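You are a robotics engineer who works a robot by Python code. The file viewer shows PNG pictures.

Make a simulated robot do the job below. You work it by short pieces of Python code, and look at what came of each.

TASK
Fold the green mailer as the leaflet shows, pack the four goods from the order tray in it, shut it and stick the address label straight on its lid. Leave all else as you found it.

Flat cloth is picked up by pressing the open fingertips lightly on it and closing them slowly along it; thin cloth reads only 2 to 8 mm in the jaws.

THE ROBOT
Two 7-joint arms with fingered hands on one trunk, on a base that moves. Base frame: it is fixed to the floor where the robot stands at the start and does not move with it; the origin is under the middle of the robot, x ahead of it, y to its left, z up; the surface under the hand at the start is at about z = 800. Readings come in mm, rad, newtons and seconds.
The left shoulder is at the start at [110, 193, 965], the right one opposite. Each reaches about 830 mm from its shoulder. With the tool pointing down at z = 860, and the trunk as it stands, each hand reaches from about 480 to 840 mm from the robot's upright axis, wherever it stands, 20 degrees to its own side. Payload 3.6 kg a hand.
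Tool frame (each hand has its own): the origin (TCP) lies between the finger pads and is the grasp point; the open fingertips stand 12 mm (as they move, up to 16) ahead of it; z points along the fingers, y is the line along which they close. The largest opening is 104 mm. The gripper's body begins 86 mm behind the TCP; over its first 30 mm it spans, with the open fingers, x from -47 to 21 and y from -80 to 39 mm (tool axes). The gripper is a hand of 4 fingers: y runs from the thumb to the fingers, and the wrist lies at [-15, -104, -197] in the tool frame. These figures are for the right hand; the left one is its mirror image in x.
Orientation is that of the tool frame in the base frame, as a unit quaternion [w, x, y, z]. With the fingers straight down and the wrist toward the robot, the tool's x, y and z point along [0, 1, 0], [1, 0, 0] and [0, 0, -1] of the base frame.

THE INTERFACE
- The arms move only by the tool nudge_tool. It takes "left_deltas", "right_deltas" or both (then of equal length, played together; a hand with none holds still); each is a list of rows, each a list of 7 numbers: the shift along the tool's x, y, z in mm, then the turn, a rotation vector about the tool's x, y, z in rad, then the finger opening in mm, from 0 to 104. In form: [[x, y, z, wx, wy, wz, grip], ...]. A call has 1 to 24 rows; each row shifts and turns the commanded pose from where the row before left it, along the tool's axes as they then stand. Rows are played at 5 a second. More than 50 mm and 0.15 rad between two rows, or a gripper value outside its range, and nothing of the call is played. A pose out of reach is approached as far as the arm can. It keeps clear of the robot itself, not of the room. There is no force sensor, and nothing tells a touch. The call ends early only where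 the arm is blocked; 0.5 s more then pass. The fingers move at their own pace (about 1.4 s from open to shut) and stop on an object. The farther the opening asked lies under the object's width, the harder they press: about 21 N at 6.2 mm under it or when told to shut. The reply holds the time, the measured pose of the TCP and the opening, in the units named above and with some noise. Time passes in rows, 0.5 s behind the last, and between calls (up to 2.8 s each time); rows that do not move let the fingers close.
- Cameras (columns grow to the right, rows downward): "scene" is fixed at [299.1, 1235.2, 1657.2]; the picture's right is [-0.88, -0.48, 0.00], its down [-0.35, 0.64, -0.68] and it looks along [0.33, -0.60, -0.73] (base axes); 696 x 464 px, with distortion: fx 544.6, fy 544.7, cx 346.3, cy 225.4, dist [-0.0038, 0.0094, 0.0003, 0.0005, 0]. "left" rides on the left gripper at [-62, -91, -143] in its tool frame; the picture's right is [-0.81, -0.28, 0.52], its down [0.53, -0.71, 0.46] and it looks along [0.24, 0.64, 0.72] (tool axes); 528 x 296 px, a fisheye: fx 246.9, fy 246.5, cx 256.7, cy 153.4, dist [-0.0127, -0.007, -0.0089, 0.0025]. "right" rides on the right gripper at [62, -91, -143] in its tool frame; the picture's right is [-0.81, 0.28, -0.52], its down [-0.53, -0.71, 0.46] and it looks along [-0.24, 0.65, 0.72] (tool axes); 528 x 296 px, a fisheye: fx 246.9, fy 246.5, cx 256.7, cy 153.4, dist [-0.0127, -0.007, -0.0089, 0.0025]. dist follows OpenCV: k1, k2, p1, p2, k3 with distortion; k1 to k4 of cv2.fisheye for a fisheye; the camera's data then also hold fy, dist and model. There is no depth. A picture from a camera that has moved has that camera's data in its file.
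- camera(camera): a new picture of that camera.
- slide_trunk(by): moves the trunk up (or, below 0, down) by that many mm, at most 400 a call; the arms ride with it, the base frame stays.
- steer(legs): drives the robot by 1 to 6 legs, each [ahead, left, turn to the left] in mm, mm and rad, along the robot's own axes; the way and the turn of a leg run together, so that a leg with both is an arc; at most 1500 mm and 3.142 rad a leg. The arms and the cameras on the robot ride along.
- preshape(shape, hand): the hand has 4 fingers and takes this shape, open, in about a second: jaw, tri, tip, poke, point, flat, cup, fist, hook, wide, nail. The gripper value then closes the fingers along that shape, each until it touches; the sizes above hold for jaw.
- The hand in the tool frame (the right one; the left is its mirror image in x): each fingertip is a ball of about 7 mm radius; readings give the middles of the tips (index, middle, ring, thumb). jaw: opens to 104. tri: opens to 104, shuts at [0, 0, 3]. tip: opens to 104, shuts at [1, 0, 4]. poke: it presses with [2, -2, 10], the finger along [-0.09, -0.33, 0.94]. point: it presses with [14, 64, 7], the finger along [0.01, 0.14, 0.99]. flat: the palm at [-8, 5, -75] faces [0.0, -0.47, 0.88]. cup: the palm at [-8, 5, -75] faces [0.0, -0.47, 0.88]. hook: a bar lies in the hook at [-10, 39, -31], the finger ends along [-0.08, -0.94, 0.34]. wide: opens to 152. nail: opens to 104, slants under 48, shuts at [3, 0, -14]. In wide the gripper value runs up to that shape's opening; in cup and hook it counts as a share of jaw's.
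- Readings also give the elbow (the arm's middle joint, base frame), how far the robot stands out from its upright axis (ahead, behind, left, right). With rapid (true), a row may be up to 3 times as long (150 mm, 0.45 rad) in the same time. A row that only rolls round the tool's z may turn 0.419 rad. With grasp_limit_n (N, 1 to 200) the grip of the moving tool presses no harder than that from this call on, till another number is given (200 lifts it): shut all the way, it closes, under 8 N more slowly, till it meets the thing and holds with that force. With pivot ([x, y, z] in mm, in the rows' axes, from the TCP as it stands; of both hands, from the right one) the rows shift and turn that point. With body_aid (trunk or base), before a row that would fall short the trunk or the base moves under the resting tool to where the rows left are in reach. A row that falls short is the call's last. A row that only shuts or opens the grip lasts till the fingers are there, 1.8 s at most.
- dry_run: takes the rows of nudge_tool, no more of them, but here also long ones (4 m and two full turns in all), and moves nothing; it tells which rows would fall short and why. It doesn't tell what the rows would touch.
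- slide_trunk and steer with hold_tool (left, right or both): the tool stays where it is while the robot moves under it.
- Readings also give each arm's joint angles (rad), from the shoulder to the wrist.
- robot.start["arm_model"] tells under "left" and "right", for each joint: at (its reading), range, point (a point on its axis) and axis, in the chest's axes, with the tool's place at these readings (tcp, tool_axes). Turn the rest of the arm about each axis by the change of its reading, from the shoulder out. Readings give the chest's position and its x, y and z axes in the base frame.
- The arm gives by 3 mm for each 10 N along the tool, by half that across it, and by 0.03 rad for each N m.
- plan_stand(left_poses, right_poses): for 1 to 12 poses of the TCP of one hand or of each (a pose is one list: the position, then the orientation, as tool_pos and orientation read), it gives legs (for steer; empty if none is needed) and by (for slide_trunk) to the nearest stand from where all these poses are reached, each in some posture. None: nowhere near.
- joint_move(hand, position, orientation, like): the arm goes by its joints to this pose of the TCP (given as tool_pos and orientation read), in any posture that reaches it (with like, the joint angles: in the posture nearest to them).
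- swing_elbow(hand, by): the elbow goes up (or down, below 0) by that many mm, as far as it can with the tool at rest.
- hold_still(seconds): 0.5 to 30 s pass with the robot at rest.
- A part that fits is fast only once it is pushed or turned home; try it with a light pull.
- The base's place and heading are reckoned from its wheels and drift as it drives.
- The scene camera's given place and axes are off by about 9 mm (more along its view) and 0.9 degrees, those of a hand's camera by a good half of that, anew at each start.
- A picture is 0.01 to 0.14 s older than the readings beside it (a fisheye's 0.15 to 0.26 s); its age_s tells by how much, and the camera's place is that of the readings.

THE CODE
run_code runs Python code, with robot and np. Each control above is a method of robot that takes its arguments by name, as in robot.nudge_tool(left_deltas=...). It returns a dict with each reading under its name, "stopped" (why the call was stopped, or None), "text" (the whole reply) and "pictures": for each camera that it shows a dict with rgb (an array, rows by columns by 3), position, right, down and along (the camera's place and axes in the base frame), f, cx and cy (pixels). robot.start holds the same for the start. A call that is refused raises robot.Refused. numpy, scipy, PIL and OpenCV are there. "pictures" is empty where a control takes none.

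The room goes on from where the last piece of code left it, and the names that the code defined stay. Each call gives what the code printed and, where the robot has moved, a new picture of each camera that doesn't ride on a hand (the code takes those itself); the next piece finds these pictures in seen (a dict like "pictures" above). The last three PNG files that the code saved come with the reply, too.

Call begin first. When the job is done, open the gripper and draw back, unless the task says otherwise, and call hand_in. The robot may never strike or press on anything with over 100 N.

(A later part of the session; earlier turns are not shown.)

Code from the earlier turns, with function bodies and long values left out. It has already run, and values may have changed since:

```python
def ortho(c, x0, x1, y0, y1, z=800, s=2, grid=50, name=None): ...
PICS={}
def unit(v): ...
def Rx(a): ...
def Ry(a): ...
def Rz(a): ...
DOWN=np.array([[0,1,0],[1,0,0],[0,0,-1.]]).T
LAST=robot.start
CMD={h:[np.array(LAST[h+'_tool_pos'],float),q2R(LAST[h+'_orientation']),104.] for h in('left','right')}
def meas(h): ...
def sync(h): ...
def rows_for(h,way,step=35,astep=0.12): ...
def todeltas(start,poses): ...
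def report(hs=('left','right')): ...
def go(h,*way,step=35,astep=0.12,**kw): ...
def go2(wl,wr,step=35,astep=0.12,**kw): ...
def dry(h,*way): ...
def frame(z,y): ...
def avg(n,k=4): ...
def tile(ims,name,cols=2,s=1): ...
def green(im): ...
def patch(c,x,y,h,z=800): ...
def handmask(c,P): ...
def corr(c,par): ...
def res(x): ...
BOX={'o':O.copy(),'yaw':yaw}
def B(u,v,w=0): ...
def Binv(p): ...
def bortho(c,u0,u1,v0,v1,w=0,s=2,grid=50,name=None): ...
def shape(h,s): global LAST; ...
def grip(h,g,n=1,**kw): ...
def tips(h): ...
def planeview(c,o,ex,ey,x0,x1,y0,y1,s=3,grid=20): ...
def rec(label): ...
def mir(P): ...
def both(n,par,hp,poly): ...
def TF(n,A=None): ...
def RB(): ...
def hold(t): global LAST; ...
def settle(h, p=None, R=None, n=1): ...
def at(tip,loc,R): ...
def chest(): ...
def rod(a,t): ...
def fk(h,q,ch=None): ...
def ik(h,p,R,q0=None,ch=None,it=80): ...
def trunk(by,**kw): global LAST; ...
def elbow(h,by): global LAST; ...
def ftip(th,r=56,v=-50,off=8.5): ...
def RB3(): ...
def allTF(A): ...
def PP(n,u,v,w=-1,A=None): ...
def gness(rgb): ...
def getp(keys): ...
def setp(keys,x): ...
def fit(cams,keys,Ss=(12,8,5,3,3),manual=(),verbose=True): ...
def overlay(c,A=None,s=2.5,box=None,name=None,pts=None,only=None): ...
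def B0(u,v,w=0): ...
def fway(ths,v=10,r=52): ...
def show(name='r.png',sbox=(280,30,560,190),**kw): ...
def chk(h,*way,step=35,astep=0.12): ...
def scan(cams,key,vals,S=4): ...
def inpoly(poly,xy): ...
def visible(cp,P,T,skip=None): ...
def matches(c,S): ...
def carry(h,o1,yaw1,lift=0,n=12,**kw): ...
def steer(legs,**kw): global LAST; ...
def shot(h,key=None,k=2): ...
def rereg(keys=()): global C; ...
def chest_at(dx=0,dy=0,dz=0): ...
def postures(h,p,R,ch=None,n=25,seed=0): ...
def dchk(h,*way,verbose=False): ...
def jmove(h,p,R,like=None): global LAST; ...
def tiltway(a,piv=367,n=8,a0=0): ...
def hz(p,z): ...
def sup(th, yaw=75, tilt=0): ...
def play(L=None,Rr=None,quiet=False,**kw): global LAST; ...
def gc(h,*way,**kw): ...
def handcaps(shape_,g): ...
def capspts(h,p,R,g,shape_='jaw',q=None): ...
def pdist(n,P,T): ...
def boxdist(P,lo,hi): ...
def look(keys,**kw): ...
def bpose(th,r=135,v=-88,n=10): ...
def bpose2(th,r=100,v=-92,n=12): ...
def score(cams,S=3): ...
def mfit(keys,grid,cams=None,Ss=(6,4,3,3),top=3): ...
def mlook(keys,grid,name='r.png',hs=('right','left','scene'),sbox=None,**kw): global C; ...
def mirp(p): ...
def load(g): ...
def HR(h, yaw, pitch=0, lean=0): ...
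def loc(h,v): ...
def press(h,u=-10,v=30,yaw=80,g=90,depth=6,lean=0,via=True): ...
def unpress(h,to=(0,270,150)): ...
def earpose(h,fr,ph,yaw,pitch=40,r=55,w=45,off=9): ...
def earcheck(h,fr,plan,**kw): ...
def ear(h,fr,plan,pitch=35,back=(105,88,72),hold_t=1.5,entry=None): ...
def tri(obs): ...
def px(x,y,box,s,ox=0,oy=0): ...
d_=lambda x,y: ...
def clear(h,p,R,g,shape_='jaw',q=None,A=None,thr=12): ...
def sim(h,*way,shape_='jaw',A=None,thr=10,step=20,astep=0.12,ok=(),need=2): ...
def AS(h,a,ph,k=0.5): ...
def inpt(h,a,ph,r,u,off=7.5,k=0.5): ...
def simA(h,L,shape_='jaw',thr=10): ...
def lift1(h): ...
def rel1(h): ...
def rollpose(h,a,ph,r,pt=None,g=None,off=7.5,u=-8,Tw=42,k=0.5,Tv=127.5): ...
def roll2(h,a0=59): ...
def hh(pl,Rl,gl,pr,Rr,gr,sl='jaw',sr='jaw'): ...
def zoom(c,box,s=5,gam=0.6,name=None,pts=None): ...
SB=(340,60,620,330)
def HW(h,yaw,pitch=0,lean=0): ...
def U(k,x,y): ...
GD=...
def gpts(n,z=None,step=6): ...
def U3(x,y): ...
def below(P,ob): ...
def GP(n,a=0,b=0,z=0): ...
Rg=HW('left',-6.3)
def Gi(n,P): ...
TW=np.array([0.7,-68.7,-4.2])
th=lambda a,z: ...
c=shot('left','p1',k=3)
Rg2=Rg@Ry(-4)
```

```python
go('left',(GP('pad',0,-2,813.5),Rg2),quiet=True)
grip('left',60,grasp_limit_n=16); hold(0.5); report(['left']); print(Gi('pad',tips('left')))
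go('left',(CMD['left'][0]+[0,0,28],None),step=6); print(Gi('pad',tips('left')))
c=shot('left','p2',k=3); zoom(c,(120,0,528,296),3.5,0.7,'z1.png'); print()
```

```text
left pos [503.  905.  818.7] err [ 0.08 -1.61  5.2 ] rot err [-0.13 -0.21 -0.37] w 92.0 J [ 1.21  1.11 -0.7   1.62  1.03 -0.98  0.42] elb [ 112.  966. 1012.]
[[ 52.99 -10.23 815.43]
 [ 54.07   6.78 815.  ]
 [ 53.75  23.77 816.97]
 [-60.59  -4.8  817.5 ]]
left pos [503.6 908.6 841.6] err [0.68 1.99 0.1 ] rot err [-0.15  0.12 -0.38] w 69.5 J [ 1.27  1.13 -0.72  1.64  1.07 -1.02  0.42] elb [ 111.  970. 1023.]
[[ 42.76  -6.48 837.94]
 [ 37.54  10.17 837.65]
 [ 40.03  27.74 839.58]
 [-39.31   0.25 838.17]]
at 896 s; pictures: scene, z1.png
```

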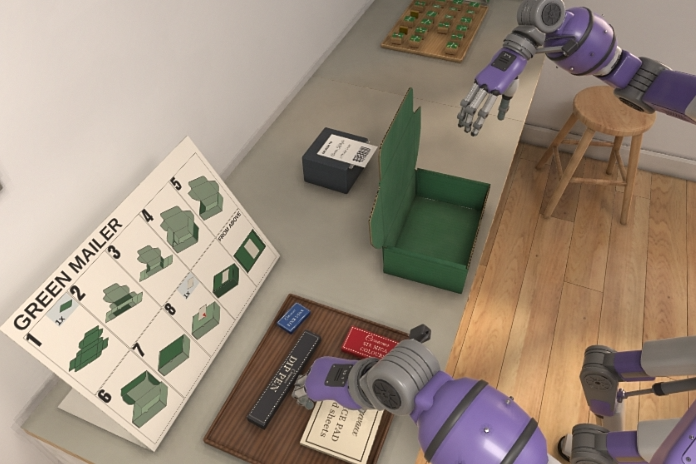

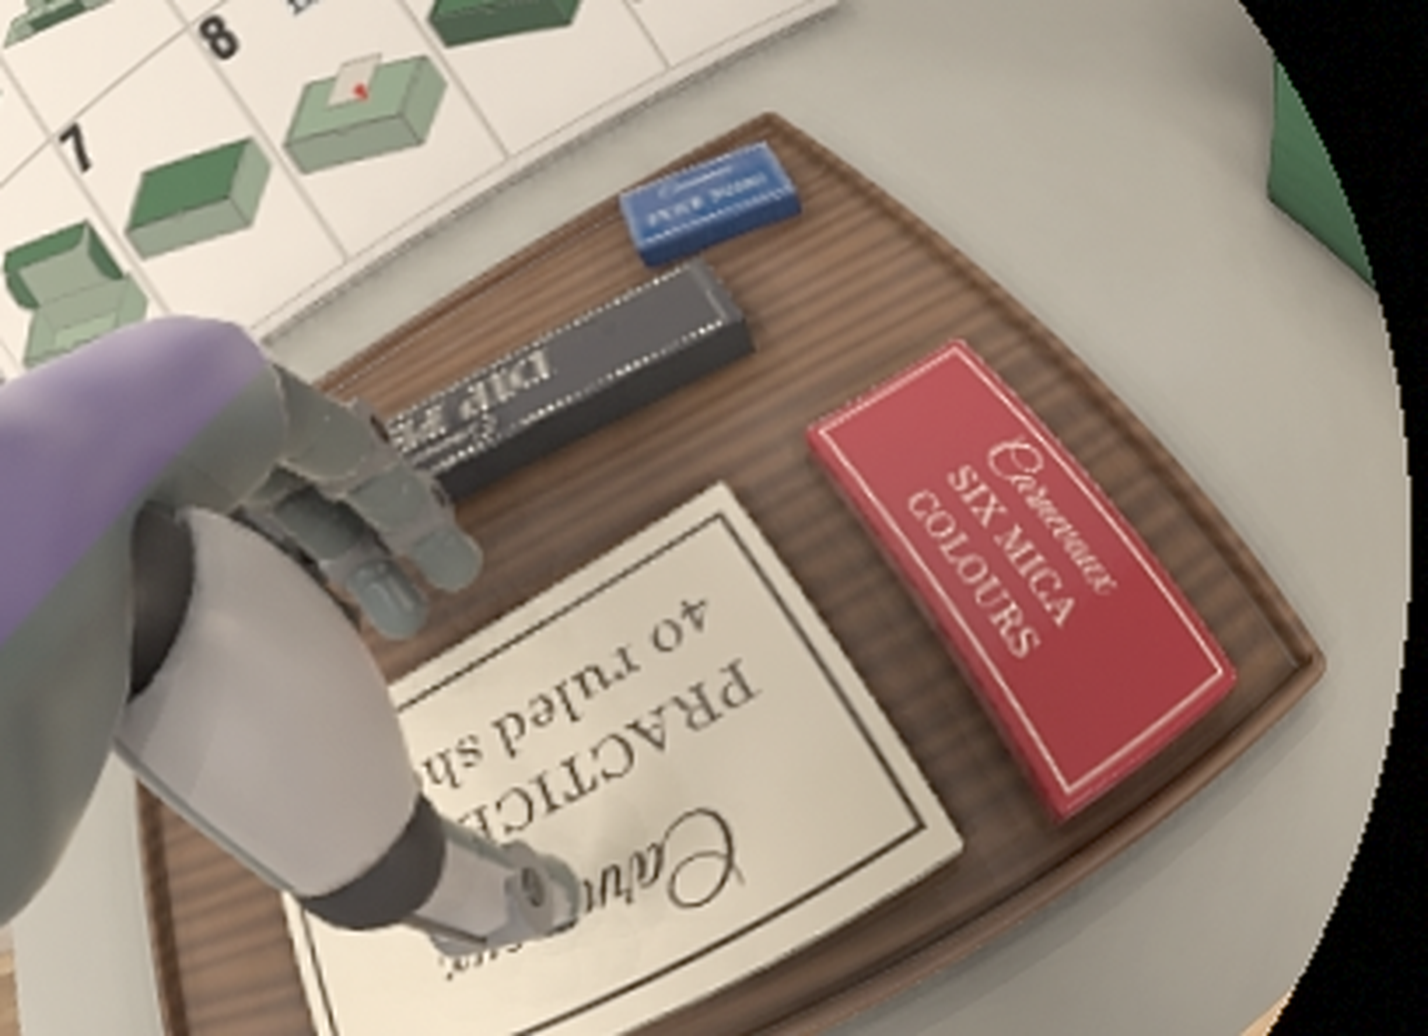

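```python
grip('left',124,grasp_limit_n=200); go('left',(GP('pad',-15,0,850),Rg),quiet=True); hold(0.5)
c=shot('left','p3',k=3); ortho(c,400,680,720,1000,z=814.5,s=3.5,grid=25,name='z2.png'); print()
```

```text
at 898 s; pictures: scene, z2.png
```

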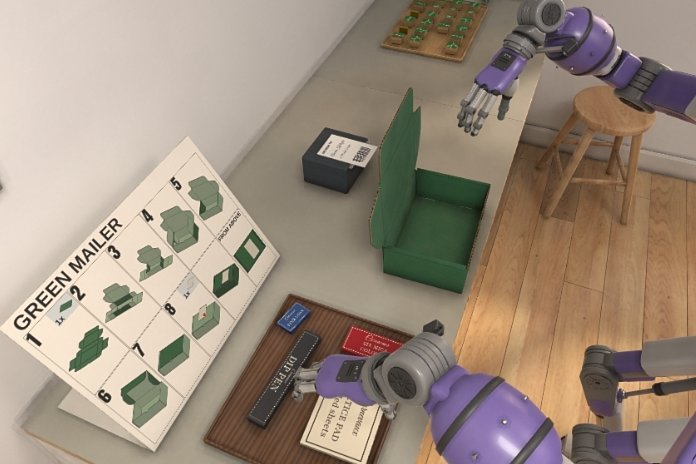

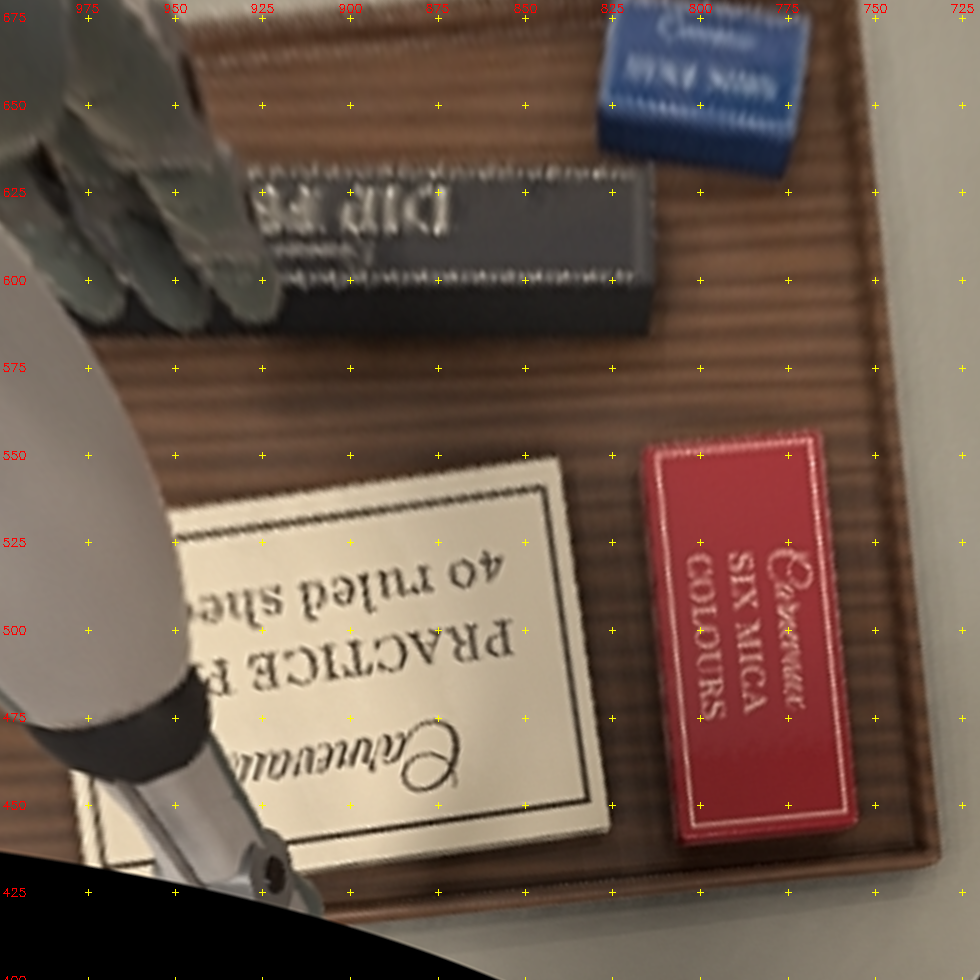

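```python
GD['pad'].update(c=(486.7,906.5),yaw=7.7,top=814.5,bot=806.3); Rg=HW('left',-7.7)
th=lambda a,z:(at(GP('pad',a,0,z),TW,Rg),Rg)
gc('left',th(-65,835),step=20,quiet=True); settle('left')
go('left',th(-64,819),step=8,quiet=True); print(Gi('pad',tips('left')))
go('left',th(-60,818),th(-56,816.5),th(-48,816),th(-38,816),step=5); T_=Gi('pad',tips('left')); print(T_)
a0=T_[3,0]+7+53
Rg2=HW('left',-7.7,1.2)@Ry(-2)
sync('left'); go('left',(GP('pad',a0+0.5,-1,816),Rg2,124),step=5,quiet=True); settle('left'); grip('left',111); print(a0,Gi('pad',tips('left')))
c=shot('left','p4',k=3); zoom(c,(120,0,528,296),3.5,0.7,'z1.png'); print()
```

```text
[[ 72.63  -4.71 818.32]
 [ 73.86  12.29 816.44]
 [ 73.95  29.48 821.37]
 [-66.08   0.18 820.19]]
left pos [516.8 912.1 810.9] err [-0.42  2.18 -0.9 ] rot err [0.31 0.18 0.17] w 123.8 J [ 1.26  1.05 -0.75  1.58  0.91 -1.02  0.46] elb [ 127.  958. 1007.]
[[ 98.6   -4.3  813.8 ]
 [ 99.85  12.71 812.  ]
 [ 99.91  29.88 817.  ]
 [-38.11   1.49 815.17]]
21.88887877342134 [[ 80.9   -6.63 814.85]
 [ 81.76  11.02 813.44]
 [ 85.22  28.18 817.71]
 [-34.43   0.82 812.97]]
at 905 s; pictures: scene, z1.png
```

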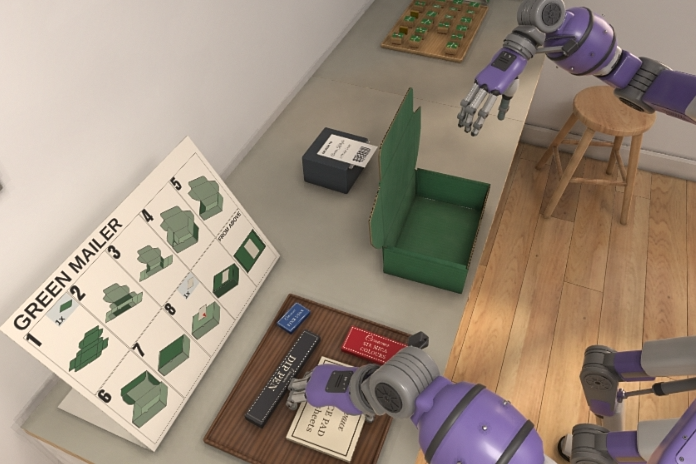

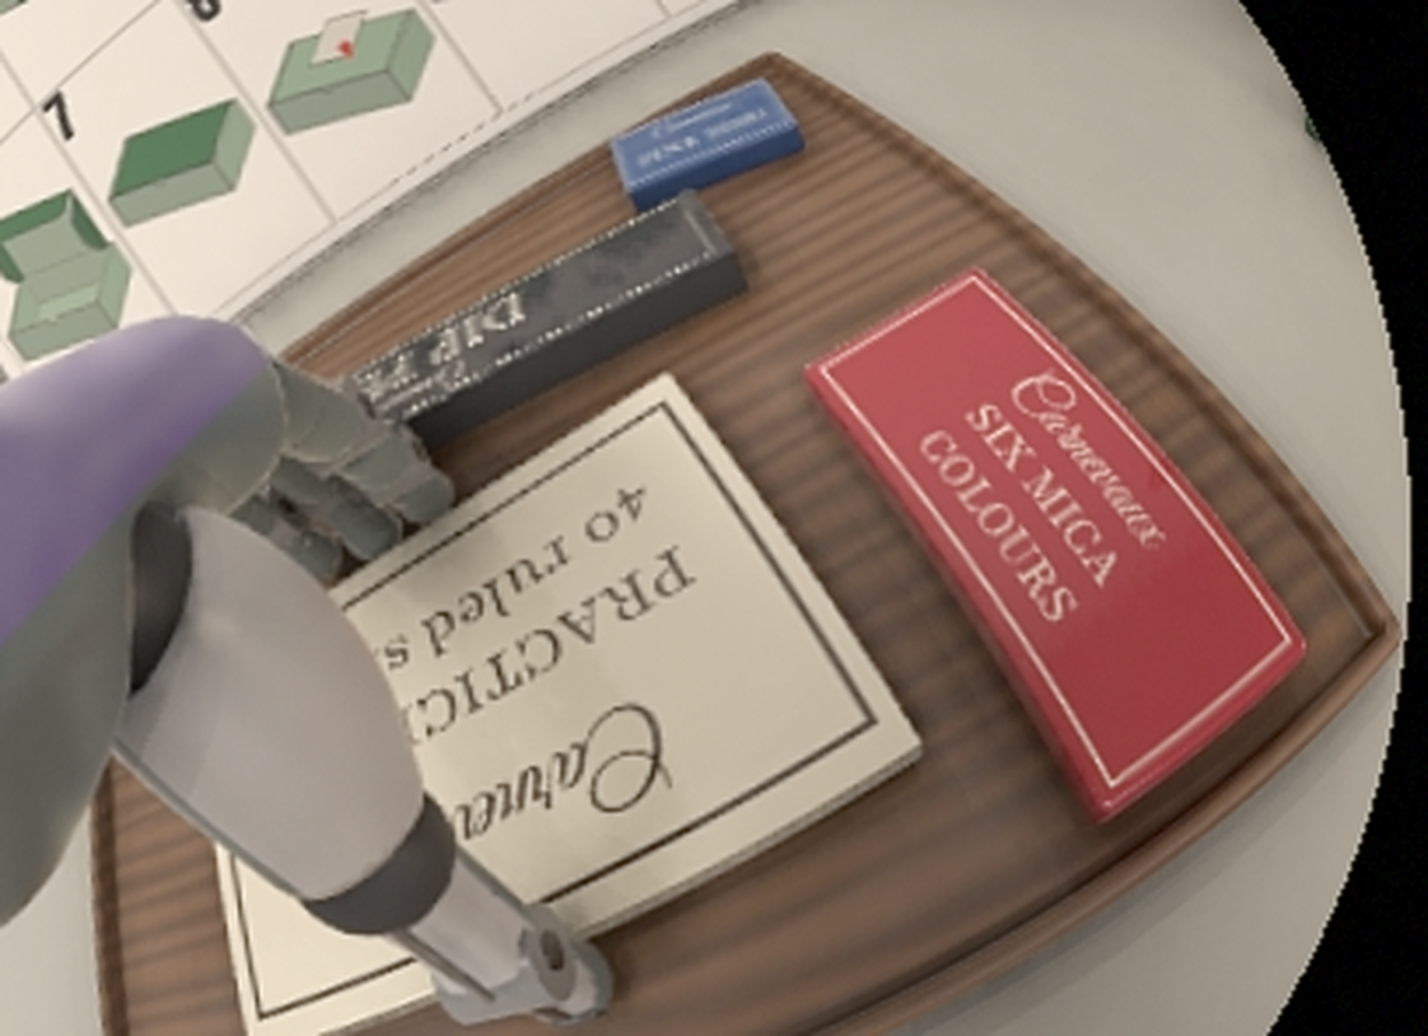

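```python
hold(0.5); report(['left']); print(Gi('pad',tips('left')))
go('left',(GP('pad',a0+0.5,-1,813),Rg2)); print(Gi('pad',tips('left')))
grip('left',90,grasp_limit_n=8); hold(1.0); report(['left']); print(Gi('pad',tips('left')))
```

```text
left pos [508.2 909.7 814.7] err [-0.82  1.19 -1.3 ] rot err [-0.43 -0.08 -0.46] w 111.2 J [ 1.22  1.1  -0.72  1.62  0.96 -0.97  0.47] elb [ 113.  965. 1013.]
[[ 83.99  -7.06 814.82]
 [ 85.16  10.59 813.59]
 [ 85.31  28.17 817.55]
 [-42.55   0.51 813.44]]
left pos [507.5 909.  815.2] err [-1.52  0.49  2.2 ] rot err [-0.27 -0.07 -0.3 ] w 111.9 J [ 1.22  1.1  -0.72  1.63  0.96 -0.97  0.47] elb [ 113.  963. 1011.]
[[ 83.22  -7.48 815.31]
 [ 83.23  10.2  814.51]
 [ 84.44  27.75 818.14]
 [-41.93  -0.1  813.55]]
left pos [509.7 909.  817.1] err [0.68 0.49 4.1 ] rot err [-0.27  0.09 -0.47] w 99.5 J [ 1.22  1.1  -0.72  1.62  0.96 -0.97  0.47] elb [ 114.  963. 1011.]
[[ 80.21  -7.56 815.93]
 [ 79.69  10.37 813.7 ]
 [ 80.44  26.85 817.97]
 [-36.01  -0.02 813.58]]
at 908 s; pictures: scene
```

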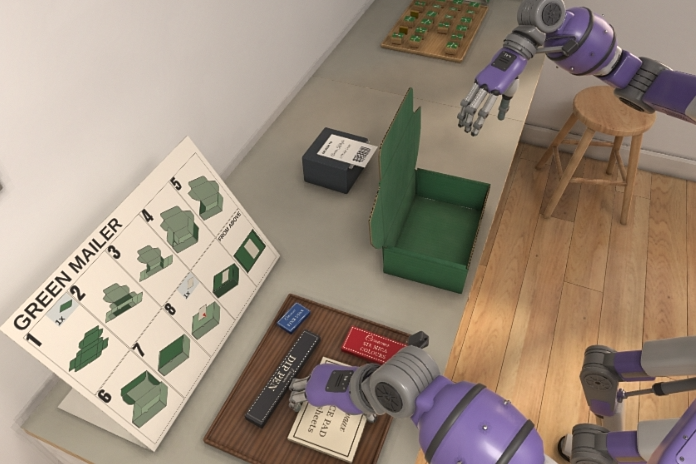

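```python
go('left',(CMD['left'][0]+[0,0,14],None),step=2); print(Gi('pad',tips('left')))
go('left',(CMD['left'][0]+[0,0,14],None),step=4); hold(1.0); print(Gi('pad',tips('left')),LAST['left_width'])
c=shot('left','p5',k=3); zoom(c,(120,0,528,296),3.5,0.7,'z1.png'); print()
```

```text
left pos [507.5 909.6 828.1] err [-1.52  1.09  1.1 ] rot err [-0.27  0.09 -0.47] w 99.0 J [ 1.23  1.11 -0.71  1.64  0.97 -1.    0.47] elb [ 111.  968. 1018.]
[[ 78.11  -6.67 826.93]
 [ 77.59  11.26 824.7 ]
 [ 77.57  28.5  827.72]
 [-37.54  -0.72 825.06]]
left pos [507.  909.3 841. ] err [-2.02  0.79  0.  ] rot err [-0.27  0.09 -0.47] w 99.0 J [ 1.25  1.12 -0.7   1.66  0.99 -1.03  0.47] elb [ 112.  969. 1022.]
[[ 77.28  -5.52 838.96]
 [ 77.04  10.93 837.4 ]
 [ 77.02  26.85 839.88]
 [-38.18   0.16 838.11]] 101.6
at 911 s; pictures: scene, z1.png
```

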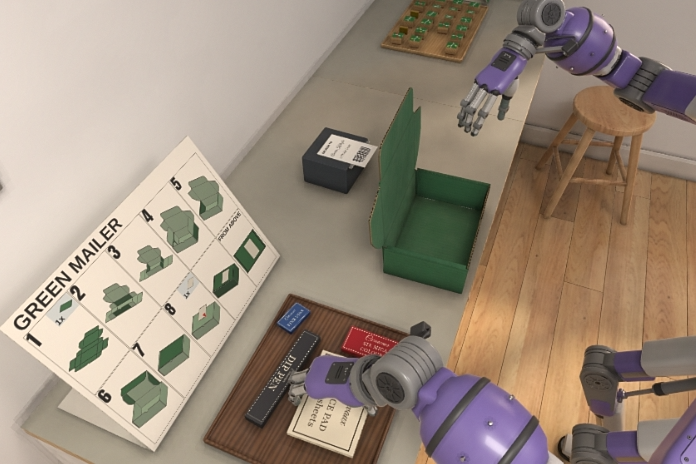

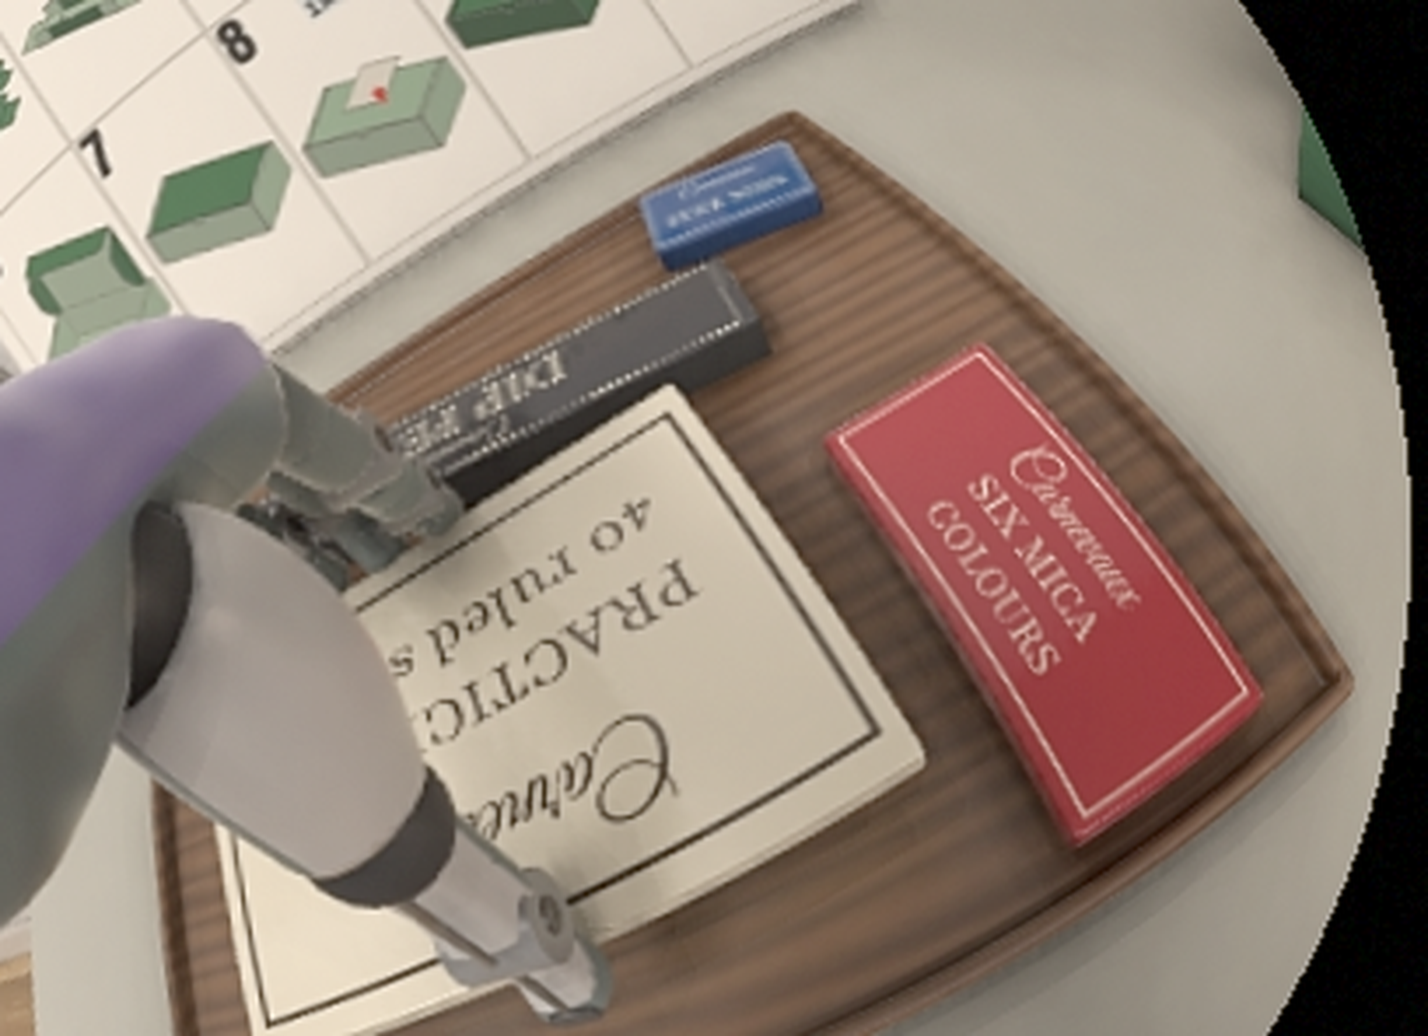

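```python
Rb=HR('left',0,1.2)@Ry(-2)
w=[(B(-5,260,50),Rb),(B(-5,235,105),Rb),(B(-3,0,105),Rb)]
assert dchk('left',*w)
go('left',*w,step=14,astep=0.05); print(LAST['left_width'])
C={h:shot(h) for h in('right','left','scene')}; fit(list(C.values()),['x','y','yaw']); 
GD['pad'].update(c=tuple(meas('left')[0][:2]),yaw=BOX['yaw'],top=meas('left')[0][2]-3)
show(sbox=SB,pts=gpts('pad',step=30)); print(Binv(tips('left')))
```

```text
left pos [499.7 493.  909.2] err [-2.19 -1.73  1.9 ] rot err [-0.02 -0.13 -0.28] w 90.3 J [ 1.64  0.21 -1.1   1.84  0.48 -1.82  1.24] elb [298. 754. 990.]
90.3
{'x': 503.2, 'y': 493.6, 'yaw': 7.8} med 0.71 inl 491 {'base': 122, 'front': 149, 'back': 22, 'lid': 12, 'tuck': 108, 'earFL': 22, 'earFR': 5, 'earBL': 12, 'earBR': 13, 'dustL': 54, 'sideL': 83, 'sideR': 49, 'spineL': 31, 'dustR': 39, 'spineR': 15}
[[ 47.39  -6.02 104.49]
 [ 48.34  10.5  104.82]
 [ 49.45  27.69 106.74]
 [-56.42   0.33 102.86]]
at 919 s; pictures: scene, r.png
```

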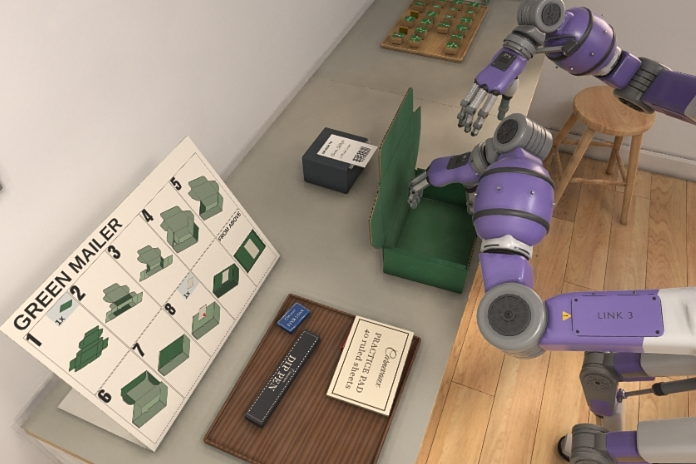

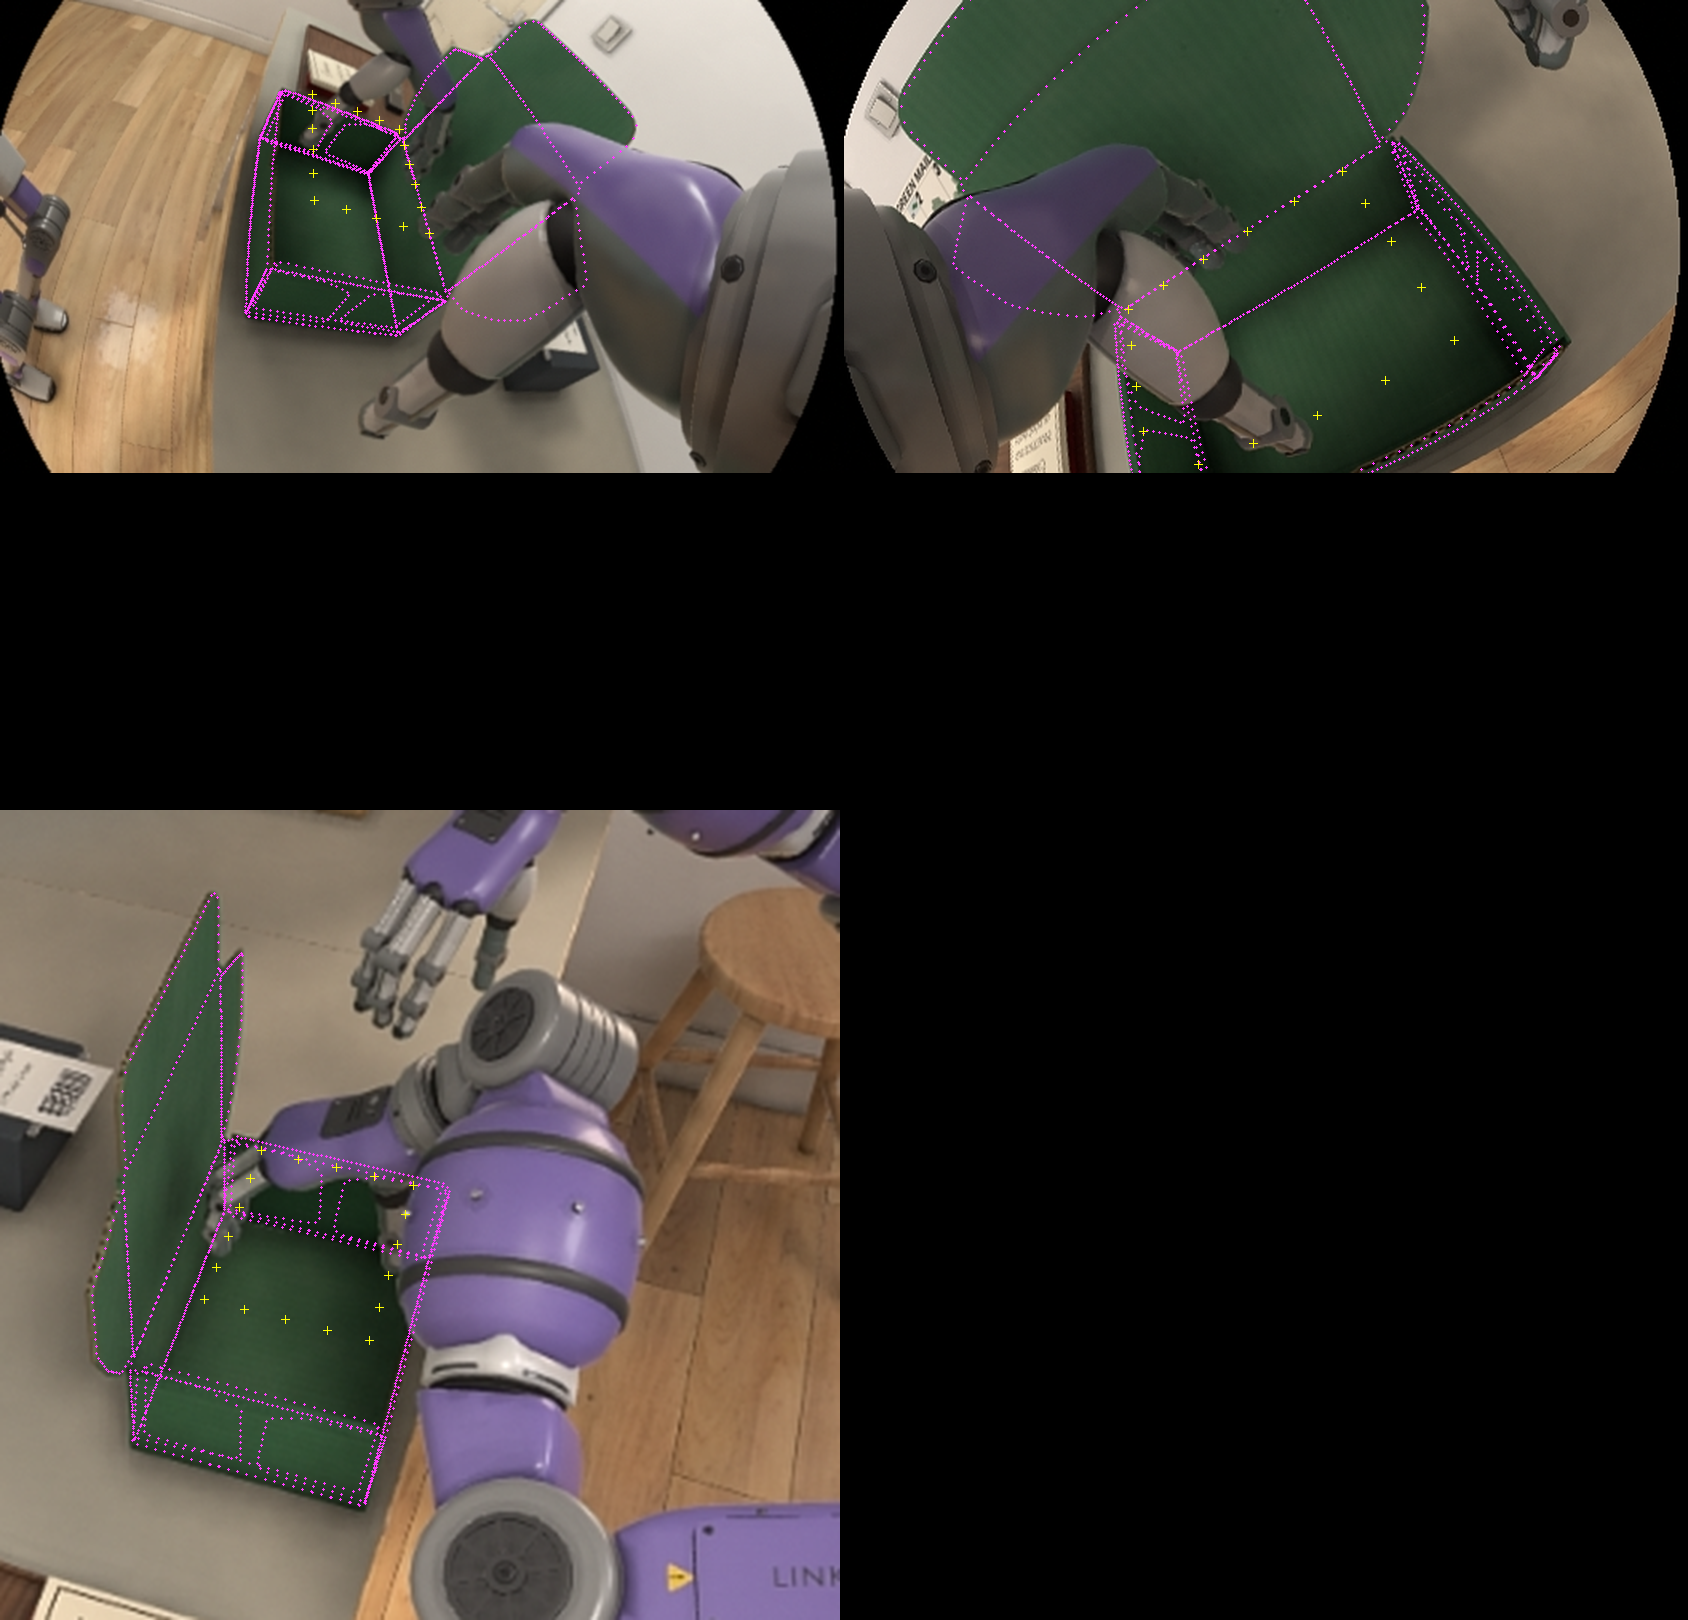

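```python
grip('left',104,grasp_limit_n=200)
gc('left',(B(-10,230,130),Rb),((450,900,935),HW('left',5,0),124),quiet=True); hold(0.5); c=shot('left','t0',k=4); i0=zoom(c,(0,0,528,296),1.8,0.8)
gc('left',((500,930,930),HW('left',40,-8)),quiet=True); hold(0.5); c=shot('left','t1',k=4); i1=zoom(c,(0,0,528,296),1.8,0.8)
gc('left',((430,920,890),HW('left',5,25)),quiet=True); hold(0.5); c=shot('left','t2',k=4); i2=zoom(c,(0,0,528,296),1.8,0.8)
tile([i0,i1,i2],'z1.png')
```

```text
at 929 s; pictures: scene, z1.png
```

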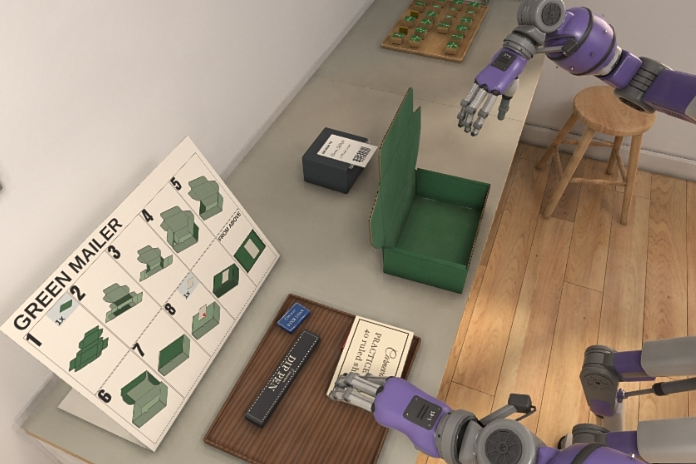

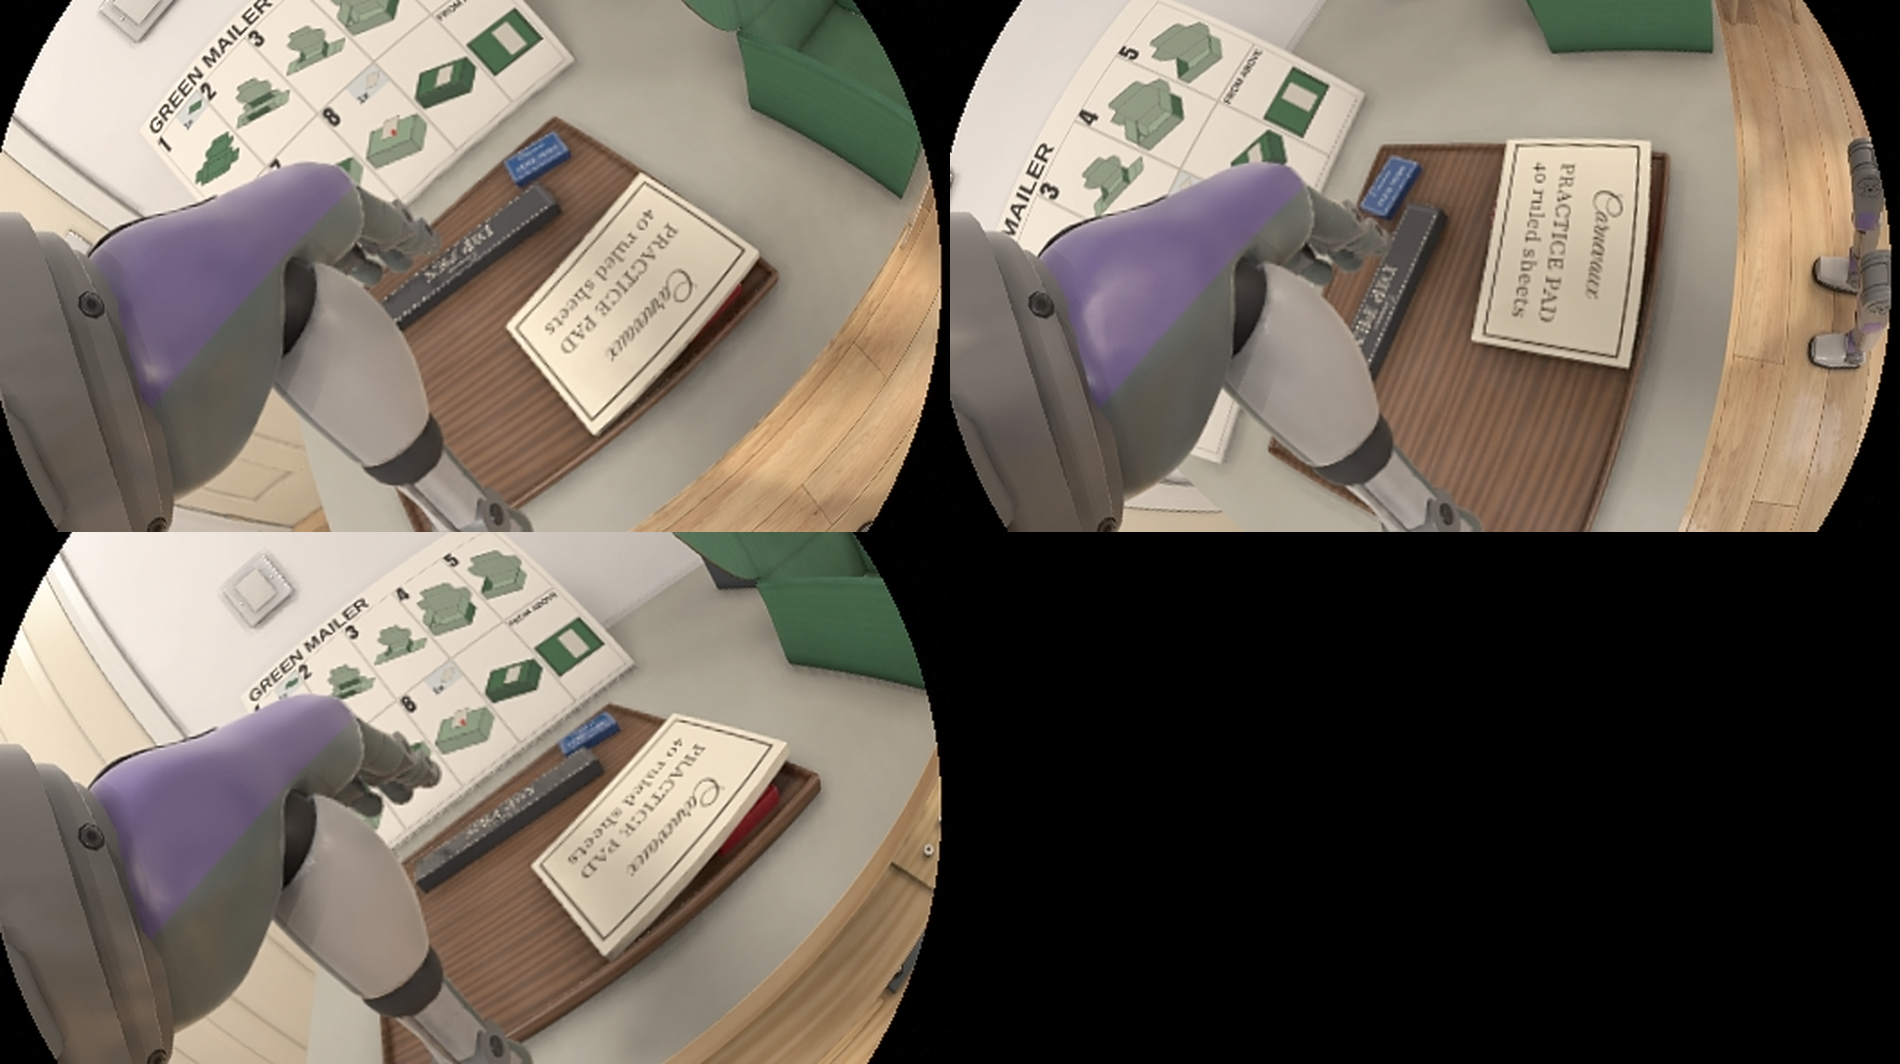

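```python
Q=[]
for o_ in [[U(0,641,173),U(1,1506,140),U(2,675,714)],[U(0,759,253),U(1,1651,140),U(2,786,743)],[U(0,592,432),U(1,1630,368),U(2,602,951)],[U(0,506,328),U(1,1472,340),U(2,531,864)]]:
    r_=tri(o_); Q.append(r_[0]); print(r_)
Q=np.array(Q); pc=Q.mean(0); ea=unit(Q[0]-Q[1]+Q[3]-Q[2]); eb=Q[2]-Q[1]+Q[3]-Q[0]; print(np.linalg.norm(Q[0]-Q[1]),np.linalg.norm(Q[3]-Q[2]),np.linalg.norm(eb)/2); eb=unit(eb-ea*(ea@eb)); en=np.cross(ea,eb); print(pc,ea,eb,en)
c=PICS['t2']; zoom(c,(270,80,480,260),6,0.7,'z1.png'); print(below(Q[1],U(2,789,753)))
```

```text
(array([553.73, 753.82, 831.68]), [[0.1, 0.2], [-0.2, -0.1], [-0.0, -0.0]])
(array([445.73, 741.36, 835.93]), [[-0.1, 0.6], [-0.4, 0.4], [0.6, -1.1]])
(array([425.53, 885.71, 818.53]), [[0.4, 2.1], [-1.4, -1.7], [-0.4, 0.0]])
(array([528.29, 900.69, 816.01]), [[-0.0, 0.2], [-0.1, -0.7], [-0.2, 0.4]])
108.80005328510954 103.87822660958494 148.3120499725898
[488.32 820.39 825.54] [ 0.99  0.13 -0.03] [-0.13  0.98 -0.11] [0.02 0.12 0.99]
[446.2  741.98 828.21]
at 929 s; pictures: z1.png
```

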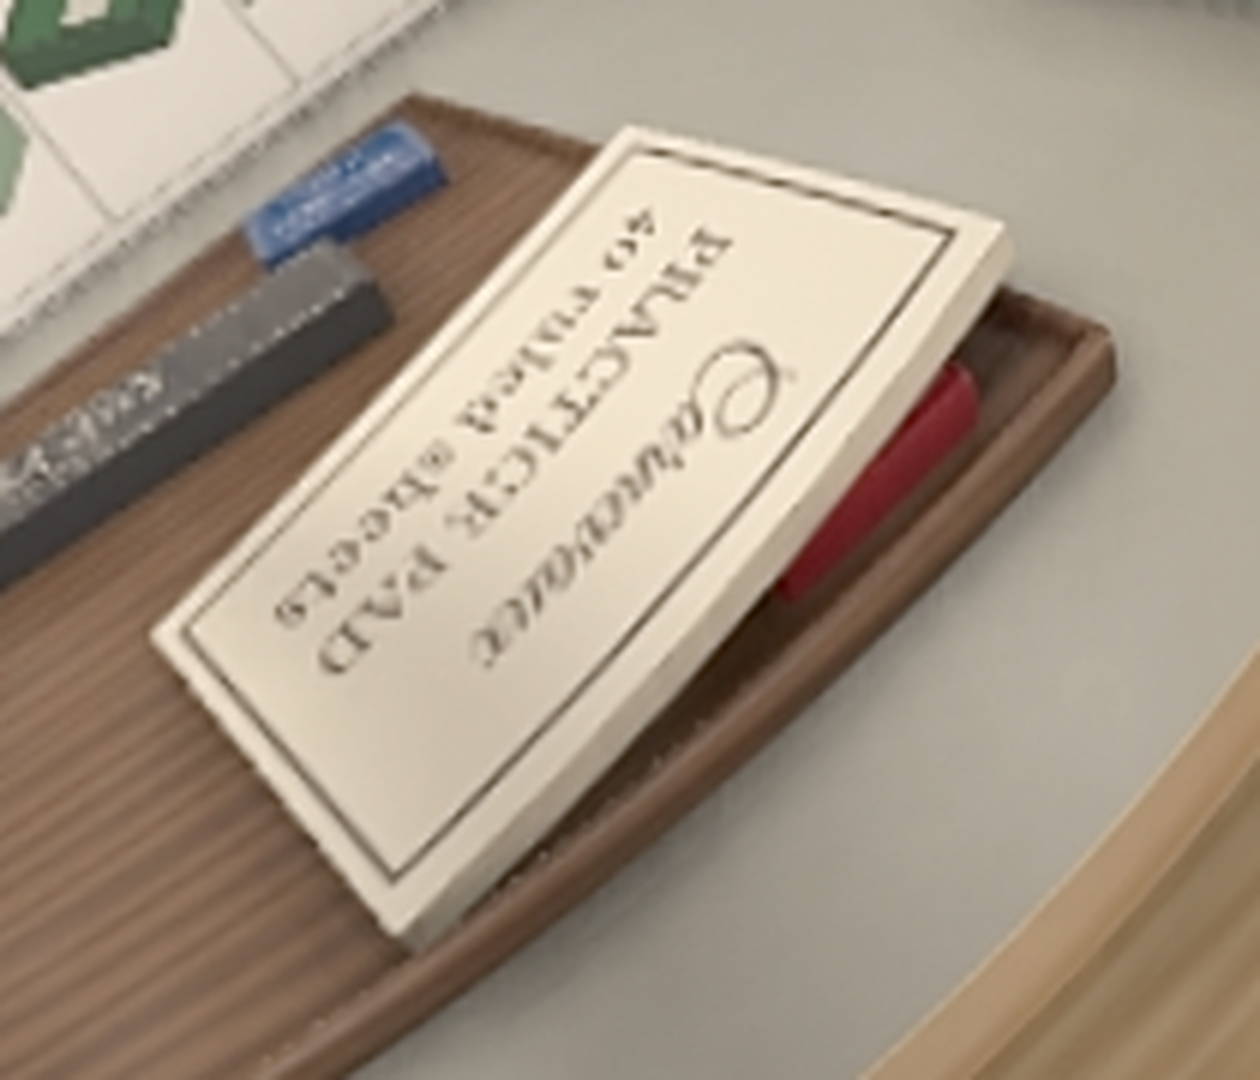

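```python
Fp=Rz(7.5)@Rx(-7.3); pc=np.array([488.3,820.4,824.8]); print(Fp)
Pi=lambda P:(np.asarray(P)-pc)@Fp
Rg3=Fp@DOWN@Ry(-3); pg=pc+Fp@[0,4,-2]
gc('left',(pg+[0,0,60],Rg3,122),(pg+[0,0,22],Rg3),step=25,quiet=True); settle('left'); print(Pi(tips('left')))
go('left',(pg,Rg3),step=6,quiet=True); settle('left'); print(Pi(tips('left')))
c=shot('left',k=3); zoom(c,(120,0,528,296),3,0.7,'z1.png')
grip('left',90,grasp_limit_n=12); hold(1.0); report(['left']); print(Pi(tips('left')))
c=shot('left',k=3); zoom(c,(120,0,528,296),3,0.7,'z2.png'); print()
```

```text
[[ 0.99 -0.13 -0.02]
 [ 0.13  0.98  0.13]
 [ 0.   -0.13  0.99]]
[[ 68.11  -4.81  21.2 ]
 [ 68.79  12.68  20.65]
 [ 69.87  29.67  23.83]
 [-66.63   0.89  23.97]]
[[ 66.28  -1.36  -2.18]
 [ 67.13  16.13  -2.73]
 [ 68.39  33.1    0.45]
 [-68.39   5.67   1.02]]
left pos [487.2 825.9 822.5] err [-0.62  1.82  0.19] rot err [ 0.05  0.01 -0.25] w 98.2 J [ 1.26  1.13 -0.85  1.84  0.96 -0.96  0.75] elb [ 106.  968. 1021.]
[[ 53.    -0.14  -4.41]
 [ 54.97  16.07  -6.44]
 [ 55.34  32.66  -3.19]
 [-62.88   5.04  -2.98]]
at 935 s; pictures: scene, z1.png, z2.png
```

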